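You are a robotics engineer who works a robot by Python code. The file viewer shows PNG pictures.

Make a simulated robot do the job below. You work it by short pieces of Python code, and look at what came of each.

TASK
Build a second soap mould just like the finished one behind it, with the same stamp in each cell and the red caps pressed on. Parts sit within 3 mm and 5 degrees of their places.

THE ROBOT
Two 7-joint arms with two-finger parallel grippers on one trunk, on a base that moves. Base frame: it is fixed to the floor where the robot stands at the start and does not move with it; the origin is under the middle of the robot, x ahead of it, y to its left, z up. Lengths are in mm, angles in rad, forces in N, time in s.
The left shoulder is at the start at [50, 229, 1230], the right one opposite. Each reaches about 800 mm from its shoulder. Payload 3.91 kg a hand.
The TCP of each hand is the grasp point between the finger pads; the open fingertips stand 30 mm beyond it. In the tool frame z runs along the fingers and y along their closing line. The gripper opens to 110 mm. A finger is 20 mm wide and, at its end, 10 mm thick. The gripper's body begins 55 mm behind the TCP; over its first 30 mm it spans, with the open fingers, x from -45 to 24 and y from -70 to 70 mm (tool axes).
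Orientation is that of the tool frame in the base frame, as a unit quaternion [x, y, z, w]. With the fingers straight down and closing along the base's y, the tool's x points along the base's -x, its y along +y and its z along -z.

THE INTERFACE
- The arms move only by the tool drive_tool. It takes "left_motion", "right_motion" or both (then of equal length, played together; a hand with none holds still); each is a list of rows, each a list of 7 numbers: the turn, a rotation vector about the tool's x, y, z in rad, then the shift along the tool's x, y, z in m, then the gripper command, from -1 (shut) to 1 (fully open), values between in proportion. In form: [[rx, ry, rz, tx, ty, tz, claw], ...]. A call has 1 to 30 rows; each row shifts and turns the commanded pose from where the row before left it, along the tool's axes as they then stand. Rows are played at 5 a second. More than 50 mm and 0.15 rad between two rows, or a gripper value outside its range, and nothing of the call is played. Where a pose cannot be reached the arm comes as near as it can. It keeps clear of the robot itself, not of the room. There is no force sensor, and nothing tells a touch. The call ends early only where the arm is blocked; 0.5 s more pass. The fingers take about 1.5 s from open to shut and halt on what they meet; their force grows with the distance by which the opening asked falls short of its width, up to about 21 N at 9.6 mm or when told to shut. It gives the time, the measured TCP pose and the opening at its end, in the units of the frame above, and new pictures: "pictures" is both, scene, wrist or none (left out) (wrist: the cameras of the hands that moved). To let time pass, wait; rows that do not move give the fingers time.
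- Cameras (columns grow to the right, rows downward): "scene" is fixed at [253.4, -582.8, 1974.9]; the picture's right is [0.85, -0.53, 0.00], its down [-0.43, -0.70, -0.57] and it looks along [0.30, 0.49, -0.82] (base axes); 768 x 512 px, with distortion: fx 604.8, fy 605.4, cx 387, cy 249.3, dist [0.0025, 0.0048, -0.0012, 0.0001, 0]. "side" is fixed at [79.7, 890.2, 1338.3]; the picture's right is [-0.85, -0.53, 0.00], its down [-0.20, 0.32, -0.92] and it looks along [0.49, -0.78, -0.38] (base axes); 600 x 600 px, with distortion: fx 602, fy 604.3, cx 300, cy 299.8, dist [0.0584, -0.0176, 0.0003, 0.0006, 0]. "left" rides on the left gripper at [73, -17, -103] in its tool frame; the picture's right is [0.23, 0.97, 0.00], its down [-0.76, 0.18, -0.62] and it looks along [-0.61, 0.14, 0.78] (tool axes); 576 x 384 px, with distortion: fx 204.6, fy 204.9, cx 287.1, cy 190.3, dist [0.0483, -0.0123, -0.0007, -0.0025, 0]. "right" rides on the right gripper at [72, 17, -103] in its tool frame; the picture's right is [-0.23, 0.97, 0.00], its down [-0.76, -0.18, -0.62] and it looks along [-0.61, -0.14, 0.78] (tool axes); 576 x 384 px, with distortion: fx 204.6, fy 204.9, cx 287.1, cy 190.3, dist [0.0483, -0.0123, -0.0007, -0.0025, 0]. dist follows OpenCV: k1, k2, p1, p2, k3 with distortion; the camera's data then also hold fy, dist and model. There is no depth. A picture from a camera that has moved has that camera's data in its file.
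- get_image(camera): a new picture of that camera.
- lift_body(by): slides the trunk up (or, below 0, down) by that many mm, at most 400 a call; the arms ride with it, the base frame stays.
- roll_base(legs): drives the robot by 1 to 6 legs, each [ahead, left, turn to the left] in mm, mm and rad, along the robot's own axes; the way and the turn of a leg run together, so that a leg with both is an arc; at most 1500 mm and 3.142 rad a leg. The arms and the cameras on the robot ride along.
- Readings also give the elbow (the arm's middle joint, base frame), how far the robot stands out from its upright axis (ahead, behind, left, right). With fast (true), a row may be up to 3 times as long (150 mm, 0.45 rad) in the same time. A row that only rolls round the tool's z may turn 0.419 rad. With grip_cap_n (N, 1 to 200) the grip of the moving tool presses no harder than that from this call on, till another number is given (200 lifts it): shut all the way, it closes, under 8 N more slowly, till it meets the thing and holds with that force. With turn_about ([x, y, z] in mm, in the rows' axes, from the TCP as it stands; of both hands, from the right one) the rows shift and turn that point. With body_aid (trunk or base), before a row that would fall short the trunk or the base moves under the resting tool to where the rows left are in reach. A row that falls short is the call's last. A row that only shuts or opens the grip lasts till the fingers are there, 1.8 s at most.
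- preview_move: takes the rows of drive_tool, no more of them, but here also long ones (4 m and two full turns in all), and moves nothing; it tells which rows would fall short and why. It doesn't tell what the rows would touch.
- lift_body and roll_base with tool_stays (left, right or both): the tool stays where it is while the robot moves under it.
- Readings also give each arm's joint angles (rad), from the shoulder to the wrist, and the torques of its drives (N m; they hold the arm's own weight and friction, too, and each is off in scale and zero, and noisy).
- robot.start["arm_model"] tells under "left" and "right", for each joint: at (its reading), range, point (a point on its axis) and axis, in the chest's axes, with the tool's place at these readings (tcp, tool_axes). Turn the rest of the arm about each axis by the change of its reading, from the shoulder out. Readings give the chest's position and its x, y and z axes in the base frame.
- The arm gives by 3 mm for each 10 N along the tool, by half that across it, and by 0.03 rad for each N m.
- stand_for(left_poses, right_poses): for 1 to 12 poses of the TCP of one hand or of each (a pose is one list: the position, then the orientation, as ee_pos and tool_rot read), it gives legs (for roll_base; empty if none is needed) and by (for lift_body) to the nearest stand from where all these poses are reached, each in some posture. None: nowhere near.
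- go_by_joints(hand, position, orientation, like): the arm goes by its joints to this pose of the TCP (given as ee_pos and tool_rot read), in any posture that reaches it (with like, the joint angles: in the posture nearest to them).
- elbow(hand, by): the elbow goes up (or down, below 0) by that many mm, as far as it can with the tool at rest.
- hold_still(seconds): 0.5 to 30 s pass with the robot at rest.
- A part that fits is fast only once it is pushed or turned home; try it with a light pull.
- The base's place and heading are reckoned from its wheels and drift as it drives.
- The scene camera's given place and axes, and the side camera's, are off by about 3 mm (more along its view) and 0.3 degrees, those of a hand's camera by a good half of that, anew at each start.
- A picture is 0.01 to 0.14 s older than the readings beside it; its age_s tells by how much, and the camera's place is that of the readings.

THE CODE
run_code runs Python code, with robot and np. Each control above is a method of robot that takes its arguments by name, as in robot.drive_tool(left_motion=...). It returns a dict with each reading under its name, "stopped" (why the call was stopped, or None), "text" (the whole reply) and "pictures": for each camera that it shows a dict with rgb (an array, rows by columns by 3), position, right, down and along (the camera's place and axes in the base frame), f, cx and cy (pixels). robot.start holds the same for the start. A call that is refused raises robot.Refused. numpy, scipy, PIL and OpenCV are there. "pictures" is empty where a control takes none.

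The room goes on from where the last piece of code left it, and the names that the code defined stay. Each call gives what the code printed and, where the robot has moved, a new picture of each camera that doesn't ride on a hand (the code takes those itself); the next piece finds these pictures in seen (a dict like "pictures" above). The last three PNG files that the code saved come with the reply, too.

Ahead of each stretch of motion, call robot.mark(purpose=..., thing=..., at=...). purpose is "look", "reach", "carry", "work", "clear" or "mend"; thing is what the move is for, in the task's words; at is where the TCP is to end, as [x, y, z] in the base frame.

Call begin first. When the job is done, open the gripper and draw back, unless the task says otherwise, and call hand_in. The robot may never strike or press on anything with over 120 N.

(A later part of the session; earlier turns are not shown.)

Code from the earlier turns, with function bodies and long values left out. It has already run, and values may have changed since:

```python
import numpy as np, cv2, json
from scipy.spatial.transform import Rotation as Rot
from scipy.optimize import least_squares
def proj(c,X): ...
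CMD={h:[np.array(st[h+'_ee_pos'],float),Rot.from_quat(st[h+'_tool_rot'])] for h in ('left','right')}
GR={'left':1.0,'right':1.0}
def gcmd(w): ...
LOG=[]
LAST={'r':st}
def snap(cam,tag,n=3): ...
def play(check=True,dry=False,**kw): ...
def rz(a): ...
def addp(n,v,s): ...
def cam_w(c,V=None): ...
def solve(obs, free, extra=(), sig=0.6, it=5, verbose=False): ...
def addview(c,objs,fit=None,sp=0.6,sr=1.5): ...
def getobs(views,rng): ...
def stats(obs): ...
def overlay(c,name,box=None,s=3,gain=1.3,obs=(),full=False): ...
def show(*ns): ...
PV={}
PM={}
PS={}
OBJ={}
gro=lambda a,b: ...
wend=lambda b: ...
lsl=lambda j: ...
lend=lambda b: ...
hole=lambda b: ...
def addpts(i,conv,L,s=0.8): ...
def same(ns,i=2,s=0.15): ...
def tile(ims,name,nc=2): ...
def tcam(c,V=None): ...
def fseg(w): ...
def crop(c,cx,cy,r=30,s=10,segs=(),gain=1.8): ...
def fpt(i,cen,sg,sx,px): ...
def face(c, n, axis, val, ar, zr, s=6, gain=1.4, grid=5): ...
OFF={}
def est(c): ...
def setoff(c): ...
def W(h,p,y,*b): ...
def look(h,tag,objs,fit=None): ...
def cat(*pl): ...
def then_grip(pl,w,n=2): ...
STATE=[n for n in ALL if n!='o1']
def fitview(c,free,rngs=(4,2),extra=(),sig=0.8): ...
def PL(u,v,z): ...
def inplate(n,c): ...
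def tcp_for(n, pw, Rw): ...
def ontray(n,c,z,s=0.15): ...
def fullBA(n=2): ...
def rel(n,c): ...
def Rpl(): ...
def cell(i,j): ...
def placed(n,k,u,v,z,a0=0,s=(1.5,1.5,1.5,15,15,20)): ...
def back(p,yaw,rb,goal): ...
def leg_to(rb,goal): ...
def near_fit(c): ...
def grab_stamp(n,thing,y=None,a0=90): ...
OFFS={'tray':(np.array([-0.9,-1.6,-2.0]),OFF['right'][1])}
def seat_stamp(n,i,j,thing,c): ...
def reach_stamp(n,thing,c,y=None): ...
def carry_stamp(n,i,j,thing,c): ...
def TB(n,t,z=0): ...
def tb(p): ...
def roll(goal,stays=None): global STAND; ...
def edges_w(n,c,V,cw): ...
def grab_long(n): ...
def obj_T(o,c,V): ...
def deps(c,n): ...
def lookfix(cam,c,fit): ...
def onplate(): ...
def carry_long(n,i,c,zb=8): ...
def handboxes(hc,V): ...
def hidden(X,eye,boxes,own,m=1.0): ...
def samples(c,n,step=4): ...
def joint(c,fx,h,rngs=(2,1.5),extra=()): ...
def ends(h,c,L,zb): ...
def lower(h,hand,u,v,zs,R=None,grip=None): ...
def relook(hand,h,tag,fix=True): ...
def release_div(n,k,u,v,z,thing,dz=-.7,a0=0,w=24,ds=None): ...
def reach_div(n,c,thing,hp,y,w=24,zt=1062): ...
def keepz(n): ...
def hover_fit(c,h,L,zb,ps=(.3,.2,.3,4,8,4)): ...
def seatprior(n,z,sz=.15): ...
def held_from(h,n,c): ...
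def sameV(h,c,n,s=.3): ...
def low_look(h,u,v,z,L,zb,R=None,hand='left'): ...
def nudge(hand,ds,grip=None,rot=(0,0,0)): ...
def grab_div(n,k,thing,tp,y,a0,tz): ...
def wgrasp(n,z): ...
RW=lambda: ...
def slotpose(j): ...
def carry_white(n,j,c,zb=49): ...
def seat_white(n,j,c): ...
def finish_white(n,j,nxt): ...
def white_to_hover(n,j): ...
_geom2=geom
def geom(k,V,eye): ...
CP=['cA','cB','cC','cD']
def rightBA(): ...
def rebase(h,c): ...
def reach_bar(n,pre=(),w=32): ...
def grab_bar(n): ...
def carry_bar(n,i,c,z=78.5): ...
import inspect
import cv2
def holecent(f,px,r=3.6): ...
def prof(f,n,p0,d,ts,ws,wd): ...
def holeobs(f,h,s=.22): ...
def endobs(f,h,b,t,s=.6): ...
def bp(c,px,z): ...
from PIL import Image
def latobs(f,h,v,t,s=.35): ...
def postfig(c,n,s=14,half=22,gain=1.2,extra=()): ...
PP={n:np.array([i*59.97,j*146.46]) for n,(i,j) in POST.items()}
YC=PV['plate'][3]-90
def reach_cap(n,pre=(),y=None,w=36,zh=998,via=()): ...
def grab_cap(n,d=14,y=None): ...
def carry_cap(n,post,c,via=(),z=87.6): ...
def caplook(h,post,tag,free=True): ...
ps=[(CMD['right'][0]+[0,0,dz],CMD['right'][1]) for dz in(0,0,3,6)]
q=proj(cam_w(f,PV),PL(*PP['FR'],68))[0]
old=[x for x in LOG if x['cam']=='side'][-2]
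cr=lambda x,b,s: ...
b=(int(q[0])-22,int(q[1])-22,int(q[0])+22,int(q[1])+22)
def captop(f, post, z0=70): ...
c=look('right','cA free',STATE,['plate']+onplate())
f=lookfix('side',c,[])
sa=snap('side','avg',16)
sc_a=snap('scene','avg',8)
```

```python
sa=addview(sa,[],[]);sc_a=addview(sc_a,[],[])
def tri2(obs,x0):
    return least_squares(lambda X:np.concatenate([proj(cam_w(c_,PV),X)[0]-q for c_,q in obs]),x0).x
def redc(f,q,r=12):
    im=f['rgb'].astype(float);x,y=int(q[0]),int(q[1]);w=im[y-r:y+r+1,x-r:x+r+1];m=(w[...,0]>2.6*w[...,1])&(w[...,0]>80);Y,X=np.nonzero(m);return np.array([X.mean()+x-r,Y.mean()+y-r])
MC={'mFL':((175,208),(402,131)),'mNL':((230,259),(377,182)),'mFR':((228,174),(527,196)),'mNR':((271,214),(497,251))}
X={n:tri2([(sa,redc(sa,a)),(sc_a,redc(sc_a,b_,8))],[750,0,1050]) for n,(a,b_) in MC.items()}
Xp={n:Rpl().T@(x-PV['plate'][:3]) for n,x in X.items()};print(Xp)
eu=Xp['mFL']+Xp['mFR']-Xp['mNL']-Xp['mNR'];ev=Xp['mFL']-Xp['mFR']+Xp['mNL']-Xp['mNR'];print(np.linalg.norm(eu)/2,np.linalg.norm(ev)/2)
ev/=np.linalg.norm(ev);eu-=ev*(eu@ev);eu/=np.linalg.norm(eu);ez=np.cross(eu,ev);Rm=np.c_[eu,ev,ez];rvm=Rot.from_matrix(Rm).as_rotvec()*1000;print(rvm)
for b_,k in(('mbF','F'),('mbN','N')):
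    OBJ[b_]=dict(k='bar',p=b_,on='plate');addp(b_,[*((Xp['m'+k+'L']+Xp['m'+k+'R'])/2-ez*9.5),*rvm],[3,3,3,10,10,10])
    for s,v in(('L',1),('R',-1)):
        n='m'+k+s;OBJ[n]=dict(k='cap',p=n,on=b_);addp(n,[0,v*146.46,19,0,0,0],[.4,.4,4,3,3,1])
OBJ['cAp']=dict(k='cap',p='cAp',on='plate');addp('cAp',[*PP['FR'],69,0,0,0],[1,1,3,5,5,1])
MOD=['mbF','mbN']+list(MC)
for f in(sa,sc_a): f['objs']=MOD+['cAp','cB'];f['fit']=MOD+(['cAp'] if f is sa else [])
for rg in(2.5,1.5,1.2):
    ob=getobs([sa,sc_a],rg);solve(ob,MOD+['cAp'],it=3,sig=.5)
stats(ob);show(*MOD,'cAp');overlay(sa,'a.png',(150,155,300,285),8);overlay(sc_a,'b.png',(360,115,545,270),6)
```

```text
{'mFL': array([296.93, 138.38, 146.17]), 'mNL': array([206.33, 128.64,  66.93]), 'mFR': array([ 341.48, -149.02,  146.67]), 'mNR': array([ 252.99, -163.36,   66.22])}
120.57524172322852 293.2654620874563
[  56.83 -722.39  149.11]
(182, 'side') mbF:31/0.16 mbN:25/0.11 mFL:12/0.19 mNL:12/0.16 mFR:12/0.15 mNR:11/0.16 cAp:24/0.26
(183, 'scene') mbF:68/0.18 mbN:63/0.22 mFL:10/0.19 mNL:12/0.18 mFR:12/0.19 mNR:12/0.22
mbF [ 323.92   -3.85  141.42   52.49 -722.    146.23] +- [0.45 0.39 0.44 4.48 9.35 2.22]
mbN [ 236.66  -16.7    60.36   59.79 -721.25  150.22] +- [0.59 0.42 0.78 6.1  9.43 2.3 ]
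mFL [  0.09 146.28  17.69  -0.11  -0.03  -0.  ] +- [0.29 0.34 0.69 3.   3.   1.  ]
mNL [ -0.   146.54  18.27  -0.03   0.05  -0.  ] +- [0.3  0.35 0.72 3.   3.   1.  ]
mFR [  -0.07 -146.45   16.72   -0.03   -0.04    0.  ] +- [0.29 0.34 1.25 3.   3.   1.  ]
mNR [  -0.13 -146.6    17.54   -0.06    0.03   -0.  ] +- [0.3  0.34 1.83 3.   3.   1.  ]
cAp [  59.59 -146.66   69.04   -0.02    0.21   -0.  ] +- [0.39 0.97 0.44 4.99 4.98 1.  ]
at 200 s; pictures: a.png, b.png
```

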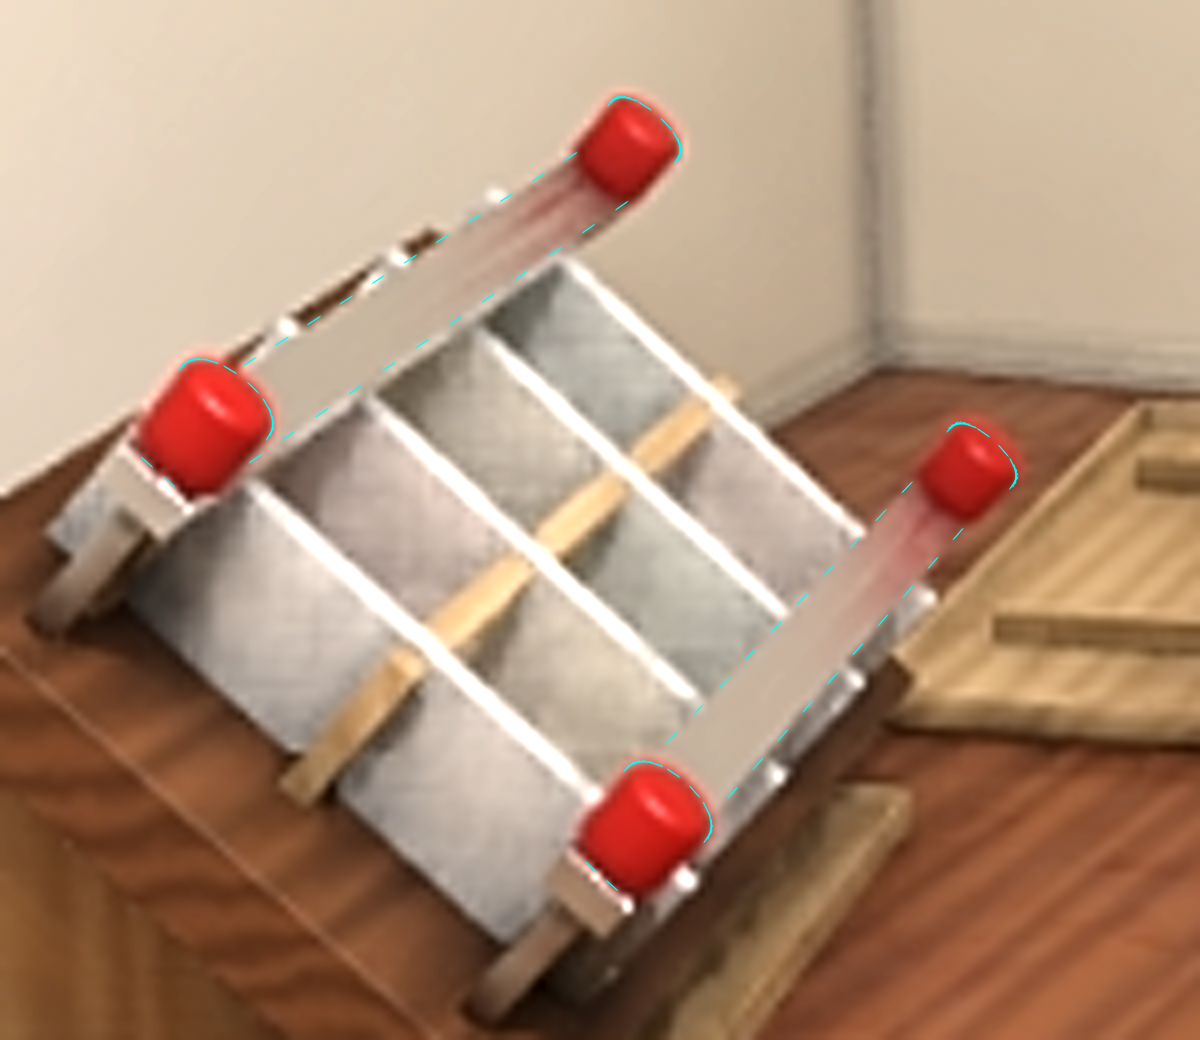

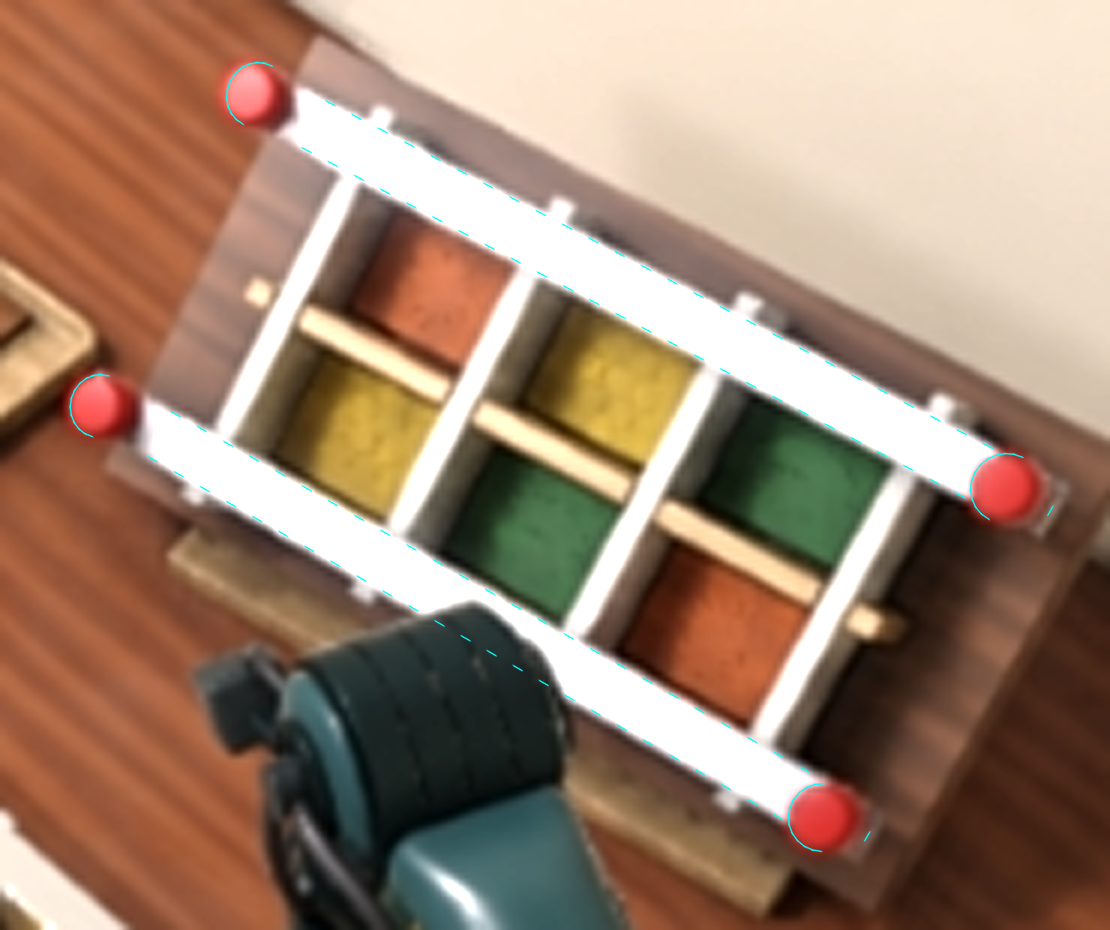

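```python
print(PS['d_cap'],PM['d_cap'])
_geom3=geom
def geom(k,V,eye):
    if k!='cap': return _geom2(k,V,eye)
    r,h,f,fb=V['d_cap'];cen=np.array([0,0,-h/2]);d=cen-eye;d=d/np.linalg.norm(d)
    e1=np.cross(d,[0.013,0.007,1]);e1/=np.linalg.norm(e1);e2=np.cross(d,e1);th=(np.arange(24)+.5)*np.pi/12
    m=np.cos(th)[:,None]*e1+np.sin(th)[:,None]*e2;n=m.copy()
    for _ in range(3):
        hz=np.linalg.norm(n[:,:2],axis=1)[:,None]+1e-9;F=np.where(n[:,2:]>0,f,fb)
        X=np.hstack([(r-F)*n[:,:2]/hz,np.where(n[:,2:]>0,-f,-h+fb)])+F*n
        v=X-eye;n=m-((m*v).sum(1)/(v@d))[:,None]*d;n/=np.linalg.norm(n,axis=1)[:,None]
    t=np.cross(v,n);t/=np.linalg.norm(t,axis=1)[:,None]
    return [(x-.9*tt,x+.9*tt,0) for x,tt in zip(X,t)],[((-r*.68,-r*.68,-h+1),(r*.68,r*.68,-1),'post')]
d0=PV['d_cap'].copy();addp('d_cap',[*d0,2.1],[1,2,1.5,1.5])
keep={k:PV[k].copy() for k in PV}
vs=[v for v in LOG if 'id' in v and v['cam'] in('left','right') and any(n in v['fit'] for n in CP)];print([(v['id'],v['tag']) for v in vs])
oldfit={v['id']:v['fit'] for v in vs}
for v in vs: v['fit']=[n for n in v['fit'] if n in CP]
ob=getobs(vs,1.5);solve(ob,CP+['d_cap'],it=4,sig=.5);stats(ob);show(*CP,'d_cap')
for v in vs: v['fit']=oldfit[v['id']]
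big=sorted([(len(o['idx']),o['c']['id'],o['n']) for o in ob],reverse=True)
ims=[]
for i_,n in[(161,'cA'),(161,'cB'),(164,'cC'),(164,'cA')]:
    v=[x for x in vs if x['id']==i_][0];q=proj(cam_w(v,PV),PV[n][:3]-[0,0,10])[0];overlay(v,'t.png',(int(q[0])-25,int(q[1])-25,int(q[0])+25,int(q[1])+25),10,gain=1.2);ims.append(np.array(Image.open('t.png').convert('RGB')))
import os;os.remove('t.png');Image.fromarray(np.vstack([np.hstack(ims[:2]),np.hstack(ims[2:])])).save('a.png')
```

```text
[1.  1.5 0.7] [11.  20.   2.5]
[(11, 'hover o1'), (12, 'grip o1'), (15, 'hover g2'), (16, 'grip g2'), (19, 'hover y2'), (23, 'hover g1'), (24, 'grip g1'), (27, 'hover o2'), (28, 'grip o2'), (31, 'hover y1'), (32, 'grip y1'), (131, 'standC'), (132, 'hover b1'), (133, 'grip b1'), (143, 'hover b2'), (144, 'grip b2'), (161, 'after turn'), (164, 'hover cA'), (165, 'grip cA')]
(11, 'right') cA:24/0.13 cB:24/0.09 cC:24/0.25
(12, 'right') cA:24/0.16 cB:24/0.09 cC:24/0.26
(15, 'right') cD:24/0.10
(16, 'right') cD:24/0.05
(19, 'right') cD:13/0.20
(23, 'right') cA:15/0.15 cB:24/0.14 cC:24/0.10
(24, 'right') cA:5/0.09 cB:19/0.12 cC:24/0.16
(27, 'right') cA:23/0.22 cB:24/0.28
(28, 'right') cA:23/0.16 cB:23/0.25
(31, 'right') cA:10/0.09 cB:24/0.12 cC:18/0.27
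(32, 'right') cA:9/0.15 cB:24/0.13 cC:6/0.15
(131, 'right') cA:24/0.08 cB:24/0.13 cC:24/0.18
(132, 'right') cB:9/0.17
(143, 'right') cB:12/0.20
(144, 'right') cB:6/0.11
(161, 'right') cA:24/0.18 cB:24/0.11 cC:3/0.22 cD:24/0.34
(164, 'right') cA:24/0.15 cB:24/0.22 cC:24/0.18
(165, 'right') cB:6/0.50 cC:24/0.13
cA [ 723.14 -236.64  943.92    0.  ] +- [0.04 0.03 0.25 0.  ]
cB [ 732.62 -274.22  943.84   -0.  ] +- [0.03 0.03 0.25 0.  ]
cC [ 540.3  -293.23  943.86   -0.  ] +- [0.09 0.05 0.24 0.  ]
cD [ 801.63 -471.92  943.61   -0.  ] +- [0.17 0.12 0.32 0.  ]
d_cap [10.82 19.67  3.03  0.41] +- [0.03 0.41 0.4  0.5 ]
at 200 s; pictures: a.png
```

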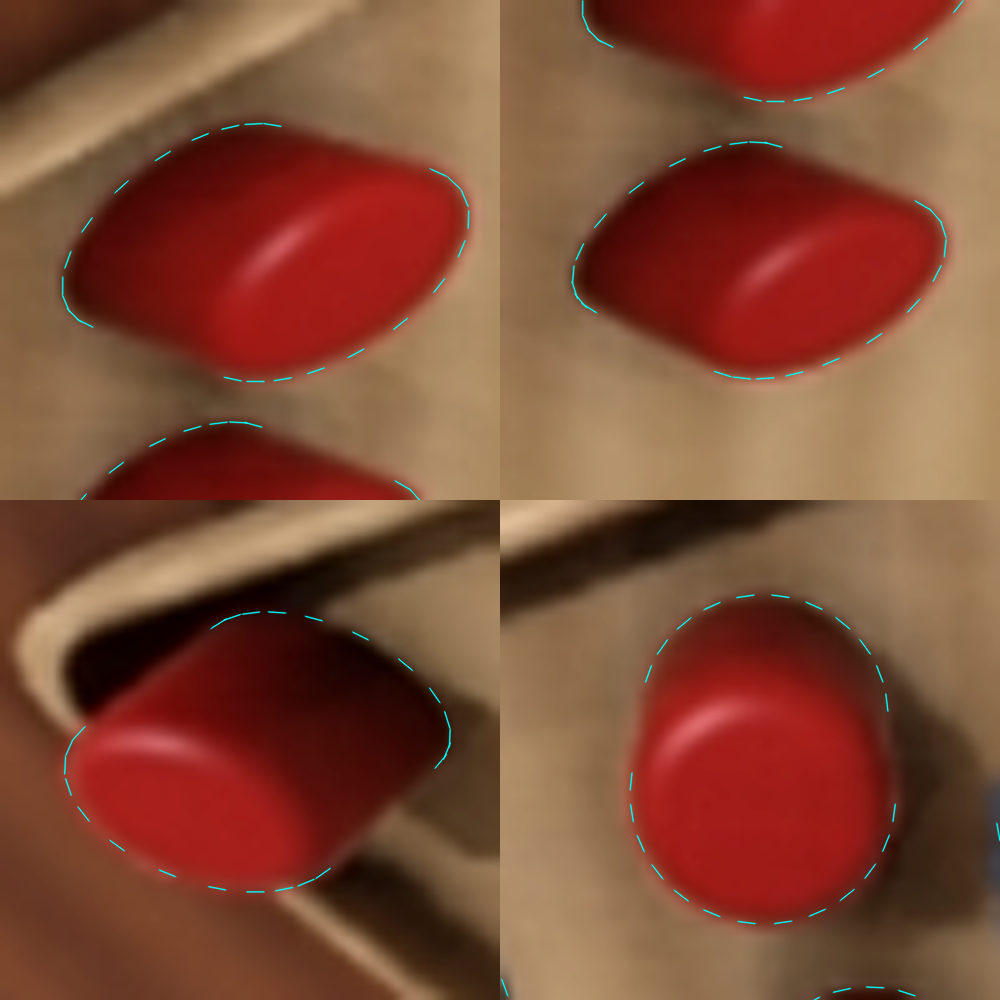

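```python
STATE.append('cAp');c['objs']=list(STATE);c['fit']+=['cAp'];sa['objs']=['cAp'];sa['fit']=['cAp']
for rg in(2,1.5):
    ob=getobs([c,sa],rg);solve(ob,['v%d'%c['id'],'cAp','b1p','L2p','o1p','g2p'],it=3,sig=.7)
stats(ob);show('v%d'%c['id'],'cAp','b1p','L2p','o1p','g2p');setoff(c)
g=PV['cAp'];top=PL(*g[:3])
robot.mark(purpose='work',thing='red cap',at=(top+[0,0,30]).tolist())
P=lambda dz:W('right',top+[0,0,30+dz],YC)
ps=[P(-2),P(4),P(4)]+[P(dz) for dz in(1,-3,-7,-11,-15,-15,-15)];gs=[gcmd(28)]*2+[-1.]*8
r=play(right=(ps,gs))
c=look('right','cA tip press',STATE,['plate']+onplate());fitview(c,[],rngs=(3,2));print('tips above plate',est(c)[0][2]-30-PV['plate'][2]);setoff_=est(c)[0]-CMD['right'][0]+OFF['right'][0];print('deflection',setoff_)
f=lookfix('side',c,[]);Image.fromarray(np.hstack([cr(x,(295,205,385,300),6) for x in [sa,f]])).save('b.png')
```

```text
(180, 'right') plate:9/0.25 o1p:41/0.12 g2p:32/0.14 L2p:63/0.14 W1p:72/0.10 b1p:75/0.36 b2p:109/0.07 cAp:15/0.08
(182, 'side') cAp:24/0.21
v180 [ 0.24 -0.13 -0.37 -0.28  0.1   0.5 ] +- [0.2  0.14 0.27 1.23 1.34 0.94]
cAp [  59.55 -146.92   69.48   -0.08    0.06    0.  ] +- [0.22 0.41 0.46 4.99 4.94 1.  ]
b1p [ 59.09  -0.01  49.52 -10.02  -1.11   7.  ] +- [ 0.36  1.5   1.1  11.36 14.88  3.01]
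L2p [ 0.34  0.3  39.98 -0.04 -7.51 -2.56] +- [ 0.22  0.34  0.15  0.7  13.34  2.26]
o1p [-30.15 -74.36   7.47  -2.98   0.9   -1.67] +- [ 0.55  0.18  0.63 13.49 14.7  10.39]
g2p [ 31.   -73.3    7.54  -1.9    0.01   2.47] +- [ 0.57  0.26  1.4  14.43 14.9  10.46]
right cmd-true [-0.26 -0.04  0.55] [0.14 0.13 0.1 ]
right t 202.6 pos [ 595.8 -154.2 1044.5] err [-1.88 -2.76 14.67] roterr(deg) [ 0.4  -0.56 -0.25] yaw -77.57 w 0.0 
   q [1.25, 0.969, -1.166, 1.892, -1.703, 1.745, -0.379] el [530.2, -440.8, 1179.7] chest [86.1, -155.3, 1233.5] 
   tq [-1.14, 0.69, -3.5, -0.92, 0.05, -0.32, -0.05]
(184, 'right') plate:8/0.28 o1p:41/0.16 g2p:31/0.12 L2p:61/0.10 W1p:70/0.08 W2p:2/0.21 b1p:69/0.22 b2p:113/0.09
v184 [0.22 0.29 0.05 0.13 0.35 0.28] +- [0.09 0.13 0.21 1.18 1.28 0.87]
tips above plate 70.52438423001888
deflection [-0.5   0.04 16.05]
at 203 s; pictures: scene, side, b.png
```

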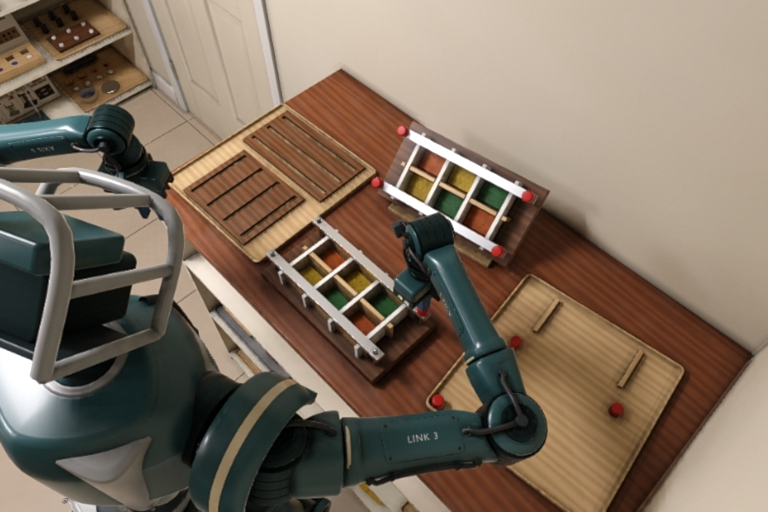

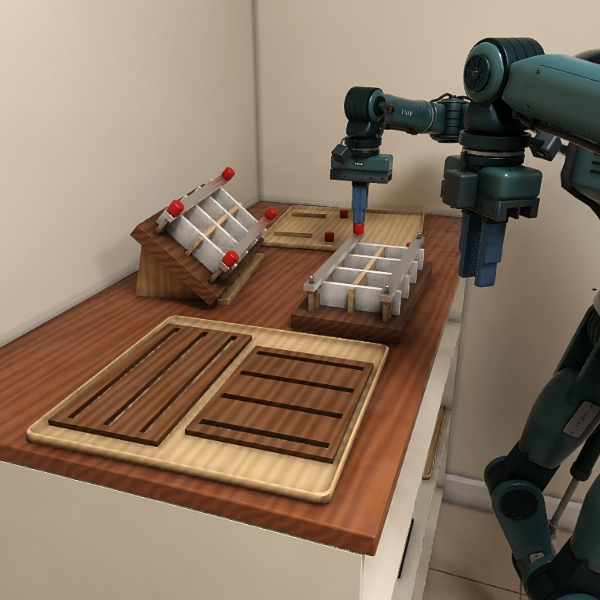

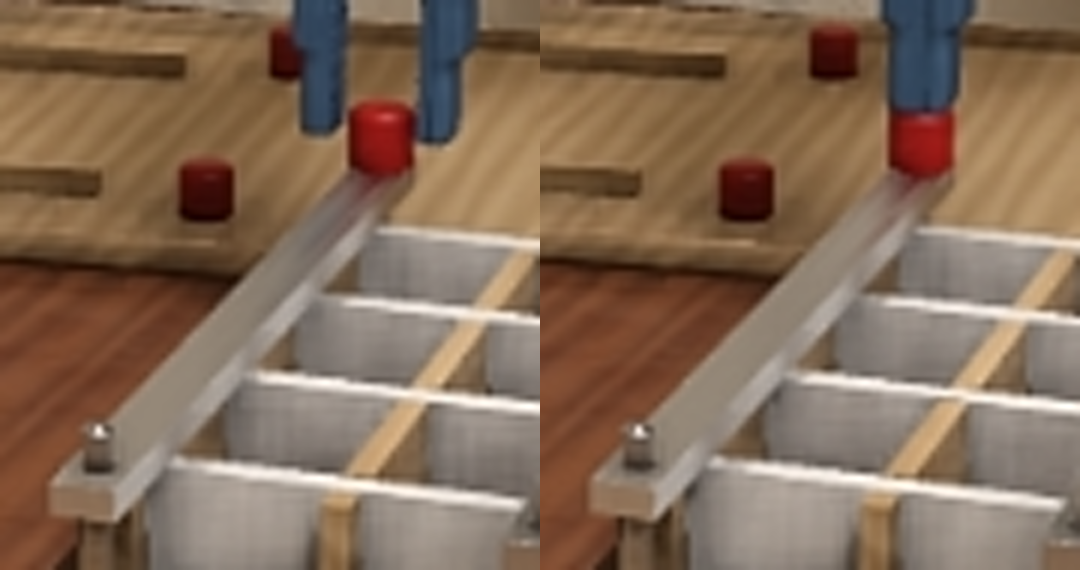

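```python
ps=[P(dz) for dz in(-10,-4,1,4,4,-3,-10,-11)];gs=[-1.]*4+[gcmd(30)]*4
r=play(right=(ps,gs))
f=lookfix('side',c,[]);print('top after press',captop(f,'FR'))
c=look('right','cA after press',STATE,['plate']+onplate());fitview(c,['cAp'],rngs=(3,2,1.5))
overlay(c,'a.png',(200,80,380,230),6,gain=1.2)
```

```text
right t 204.9 pos [ 597.3 -154.1 1033. ] err [-0.38 -2.66 -0.83] roterr(deg) [ 0.17  0.06 -0.18] yaw -77.50 w 30.3 
   q [1.229, 0.969, -1.178, 1.894, -1.716, 1.728, -0.379] el [531.3, -446.3, 1176.5] chest [88.3, -154.9, 1234.9] 
   tq [9.94, 2.6, 5.68, 0.48, -0.15, -0.11, -0.01]
top after press 69.77423335798085
(187, 'right') plate:10/0.32 o1p:42/0.12 g2p:32/0.12 L2p:65/0.13 W1p:73/0.12 b1p:75/0.34 b2p:111/0.08 cAp:15/0.13
v187 [-0.44  0.29 -0.98 -0.38 -0.94 -0.57] +- [0.07 0.12 0.2  1.15 1.24 0.85]
cAp [  59.93 -146.82   69.96   -0.02    0.4    -0.  ] +- [0.28 0.79 1.19 5.   4.96 1.  ]
at 205 s; pictures: scene, side, a.png
```

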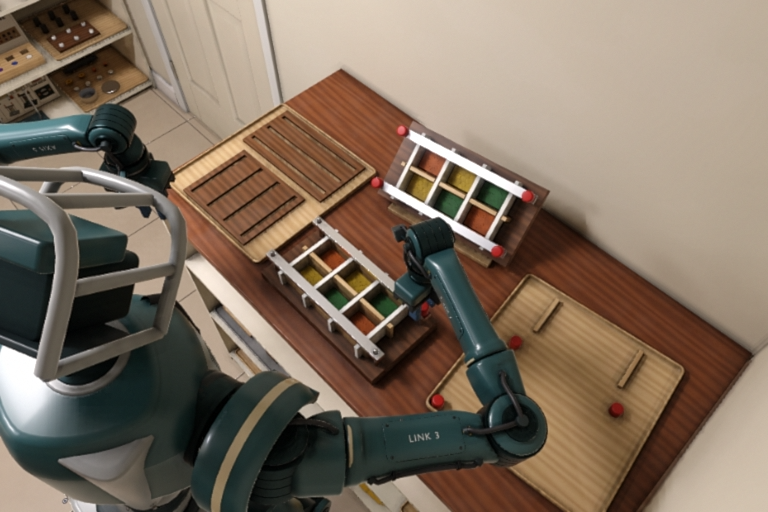

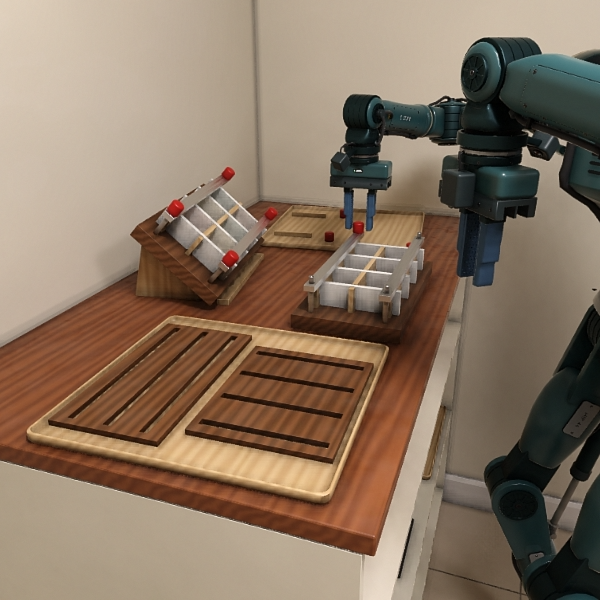

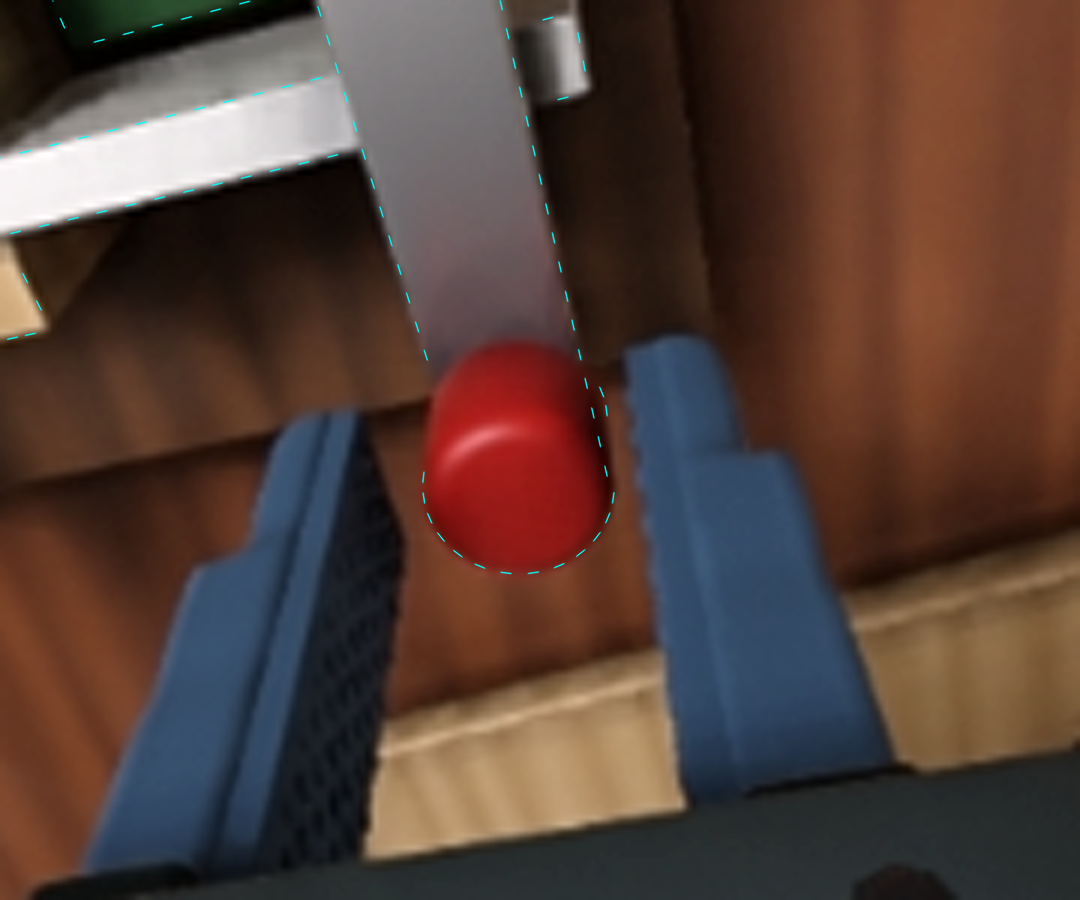

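```python
p,R=CMD['right']
ps=[(p+[0,0,dz],R) for dz in(0,0,2.5,5)]
r=play(right=(ps,[-1.]*4),grip_cap_n=2)
f=lookfix('side',c,[]);print('top in pull',captop(f,'FR'))
c=look('right','cA pull2',STATE,['plate']+onplate());fitview(c,[],rngs=(3,2,1.5))
overlay(c,'a.png',(200,80,380,230),6,gain=1.2)
Image.fromarray(np.hstack([cr(x,b,12) for x in [x for x in LOG if x['cam']=='side'][-2:]])).save('b.png')
```

```text
right t 206.7 pos [ 597.4 -155.4 1036.3] err [-0.28 -3.96 -2.53] roterr(deg) [ 0.03 -0.12 -0.34] yaw -77.66 w 21.3 
   q [1.236, 0.97, -1.173, 1.895, -1.712, 1.737, -0.375] el [530.5, -444.8, 1179.9] chest [88.8, -154.8, 1234.9] 
   tq [10.74, 2.1, 6.32, 1.43, 0.67, 0.35, 0.01]
top in pull 69.90467131137848
(189, 'right') plate:9/0.19 o1p:42/0.12 g2p:33/0.09 L2p:64/0.15 W1p:72/0.14 b1p:69/0.32 b2p:110/0.08 cAp:6/0.15
v189 [ 0.4   1.39 -0.64  0.14  0.15  1.63] +- [0.08 0.12 0.2  1.16 1.21 0.85]
at 207 s; pictures: scene, side, a.png, b.png
```

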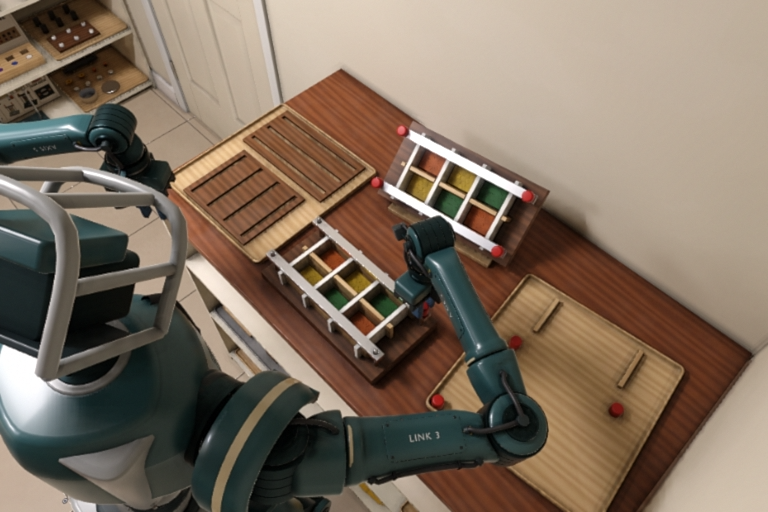

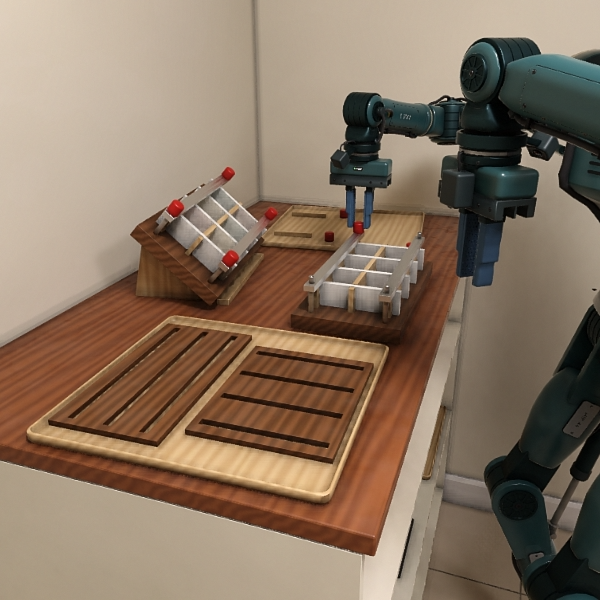

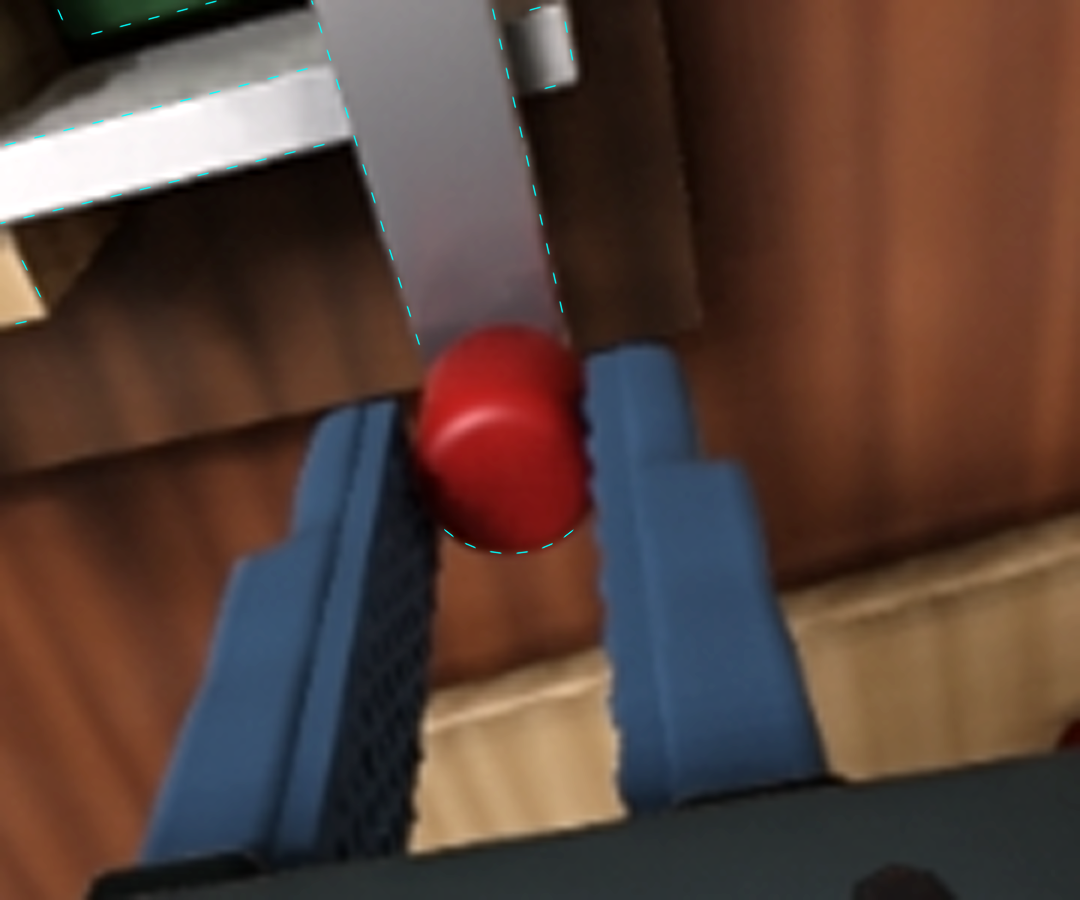

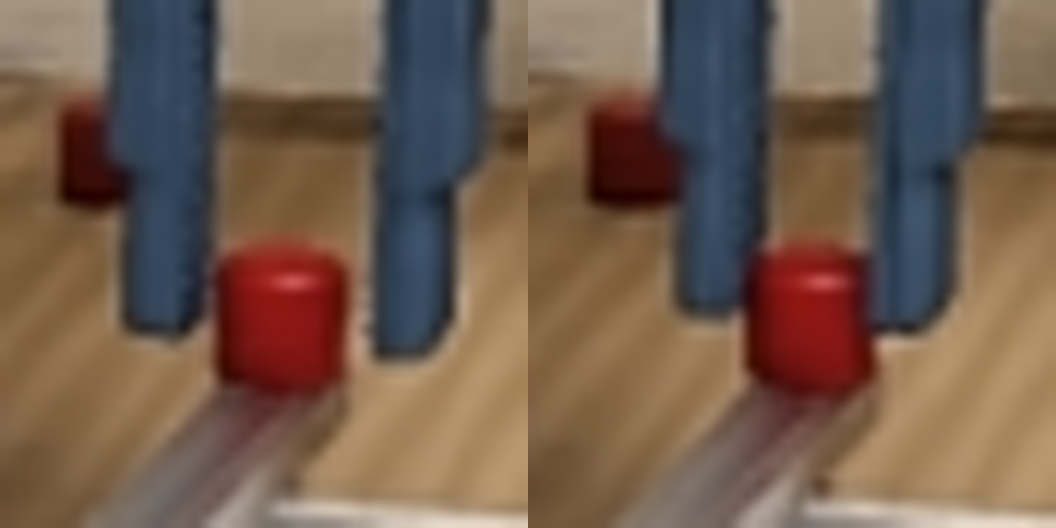

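```python
PP['FR']=PV['cAp'][:2].copy()
p,R=CMD['right']
robot.mark(purpose='clear',thing='red cap',at=[p[0],p[1],1068])
r=play(right=([(p,R)],[gcmd(36)]),grip_cap_n=200)
up=(np.array([p[0],p[1],1070]),R,14)
OFF['right']=OFFS['tray5']
c=reach_cap('cB',pre=[up])
```

```text
right t 207.4 pos [ 597.5 -153.8 1037.5] err [-0.18 -2.36 -1.33] roterr(deg) [ 0.03 -0.12 -0.34] yaw -77.66 w 36.1 
   q [1.237, 0.969, -1.173, 1.895, -1.71, 1.74, -0.374] el [530.5, -444.8, 1179.9] chest [88.3, -154.8, 1234.9] 
   tq [10.57, 1.68, 5.82, -0.03, -0.02, 0.02, -0.07]
right t 209.4 pos [ 731.3 -278.2  997. ] err [-1.26 -4.34 -1.07] roterr(deg) [ 0.05 -0.11  0.13] yaw -77.09 w 36.1 
   q [1.175, 1.105, -1.155, 1.424, -1.752, 1.599, -0.981] el [508.2, -483.5, 1183.6] chest [88.4, -154.9, 1234.9] 
   tq [10.12, 4.56, 5.87, 0.63, -0.12, -0.08, 0.04]
(190, 'right') cB:24/0.21 cC:24/0.25 fing:40/0.36
v190 [-0.    0.62 -0.12  0.21  0.38  0.64] +- [0.21 0.22 0.32 1.48 1.3  1.08]
right cmd-true [0.22 1.47 1.05] [-0.07  0.13 -0.15]
at 209 s; pictures: scene, side, a.png
```

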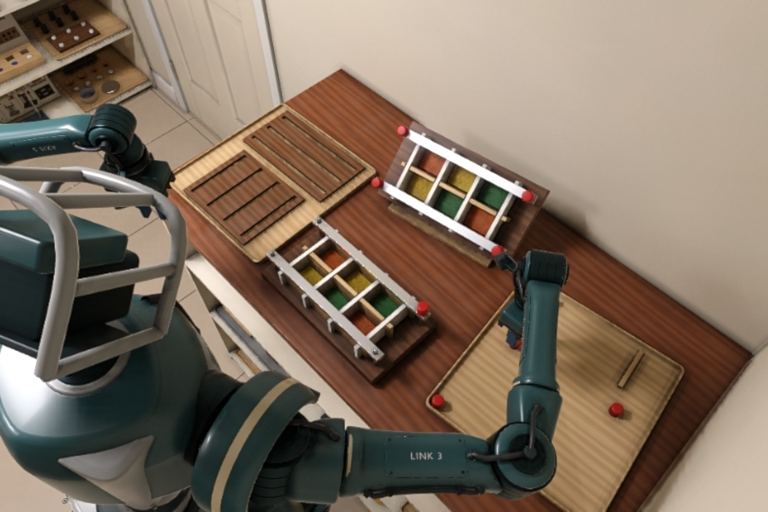

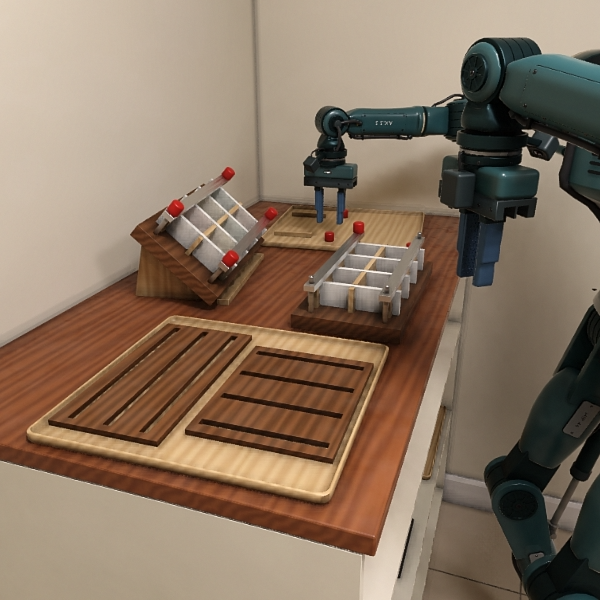

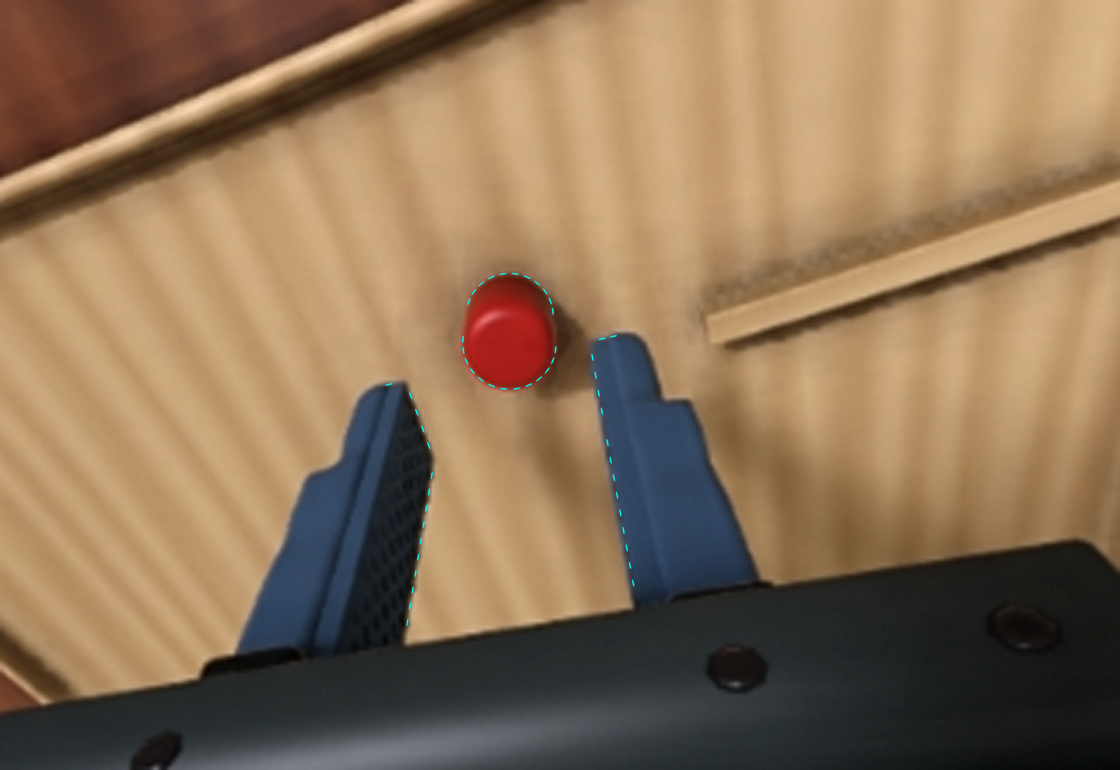

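```python
c=grab_cap('cB',d=13)
w=LAST['r']['right_width']
if c and 19.5<w<21.5 and abs(PV['cBh'][0])<3:
    OFFS['post5']=(np.array([0.1,-0.4,0.9]),OFFS['post5'][1])
    c,fx=carry_cap('cB','FL',c)
```

```text
right t 211.6 pos [ 732.8 -275.3  961.1] err [-0.04 -2.55 -0.79] roterr(deg) [ 0.08 -0.29 -0.09] yaw -77.66 w 21.0 
   q [1.114, 1.082, -1.175, 1.396, -1.775, 1.52, -0.976] el [509.7, -476.1, 1167.5] chest [88.3, -154.8, 1234.9] 
   tq [10.44, 4.36, 5.77, 0.5, -0.06, -0.01, -0.04]
(191, 'right') cC:18/0.21
v191 [-0.32  0.18  0.41  0.01  0.57 -0.25] +- [0.48 0.36 0.4  1.49 1.38 1.37]
held from rack [-1.71 -0.12 17.36]
(191, 'right') cC:18/0.22 cBh:12/0.16
v191 [-0.28  0.2   0.48  0.03  0.52 -0.27] +- [0.46 0.35 0.37 1.49 1.35 1.37]
cBh [-2.2  -0.05 17.43  1.53 -0.19  0.  ] +- [0.31 0.23 0.39 3.12 3.3  1.  ]
right cmd-true [ 0.45 -0.24  0.63] [-0.09  0.23  0.06]
right t 215.1 pos [ 533.9  135.  1049.4] err [-0.21 -1.77 -1.33] roterr(deg) [-0.15 -0.15 -0.19] yaw -77.66 w 21.0 
   q [1.485, 0.042, -1.375, 1.087, -1.738, 1.7, -0.225] el [510.1, -161.0, 1203.3] chest [87.9, -154.2, 1226.3] 
   tq [14.75, -1.06, 5.46, 0.39, -0.02, -0.04, -0.05]
(192, 'right') cBh:12/0.09 plate:7/0.18 y1p:2/1.16 W4p:14/0.20 b1p:15/1.43 b2p:36/0.17
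v192 [ 0.19 -0.04 -0.42  0.05 -0.33  0.64] +- [0.28 0.31 0.38 1.45 1.43 1.39]
(192, 'right') cBh:12/0.10 plate:6/0.21 y1p:2/1.14 W4p:14/0.13 b1p:11/1.08 b2p:36/0.18
(194, 'side') cBh:8/0.66
v192 [ 0.23 -0.17 -0.39  0.17 -0.53  0.25] +- [0.27 0.31 0.34 1.44 1.41 1.4 ]
cBh [-2.2  -0.08 17.42  1.74 -0.23  0.  ] +- [0.21 0.17 0.29 3.96 3.96 1.  ]
cBh in plate [ 60.28 146.08  87.41] rot deg [ 0.02 -0.03 -0.26]
right cmd-true [-0.32 -0.11  1.1 ] [0.11 0.11 0.21]
   bottom rel post [ 0.32 -0.37] z 67.73343722430359
at 215 s; pictures: scene, side, c.png, a.png, b.png
```

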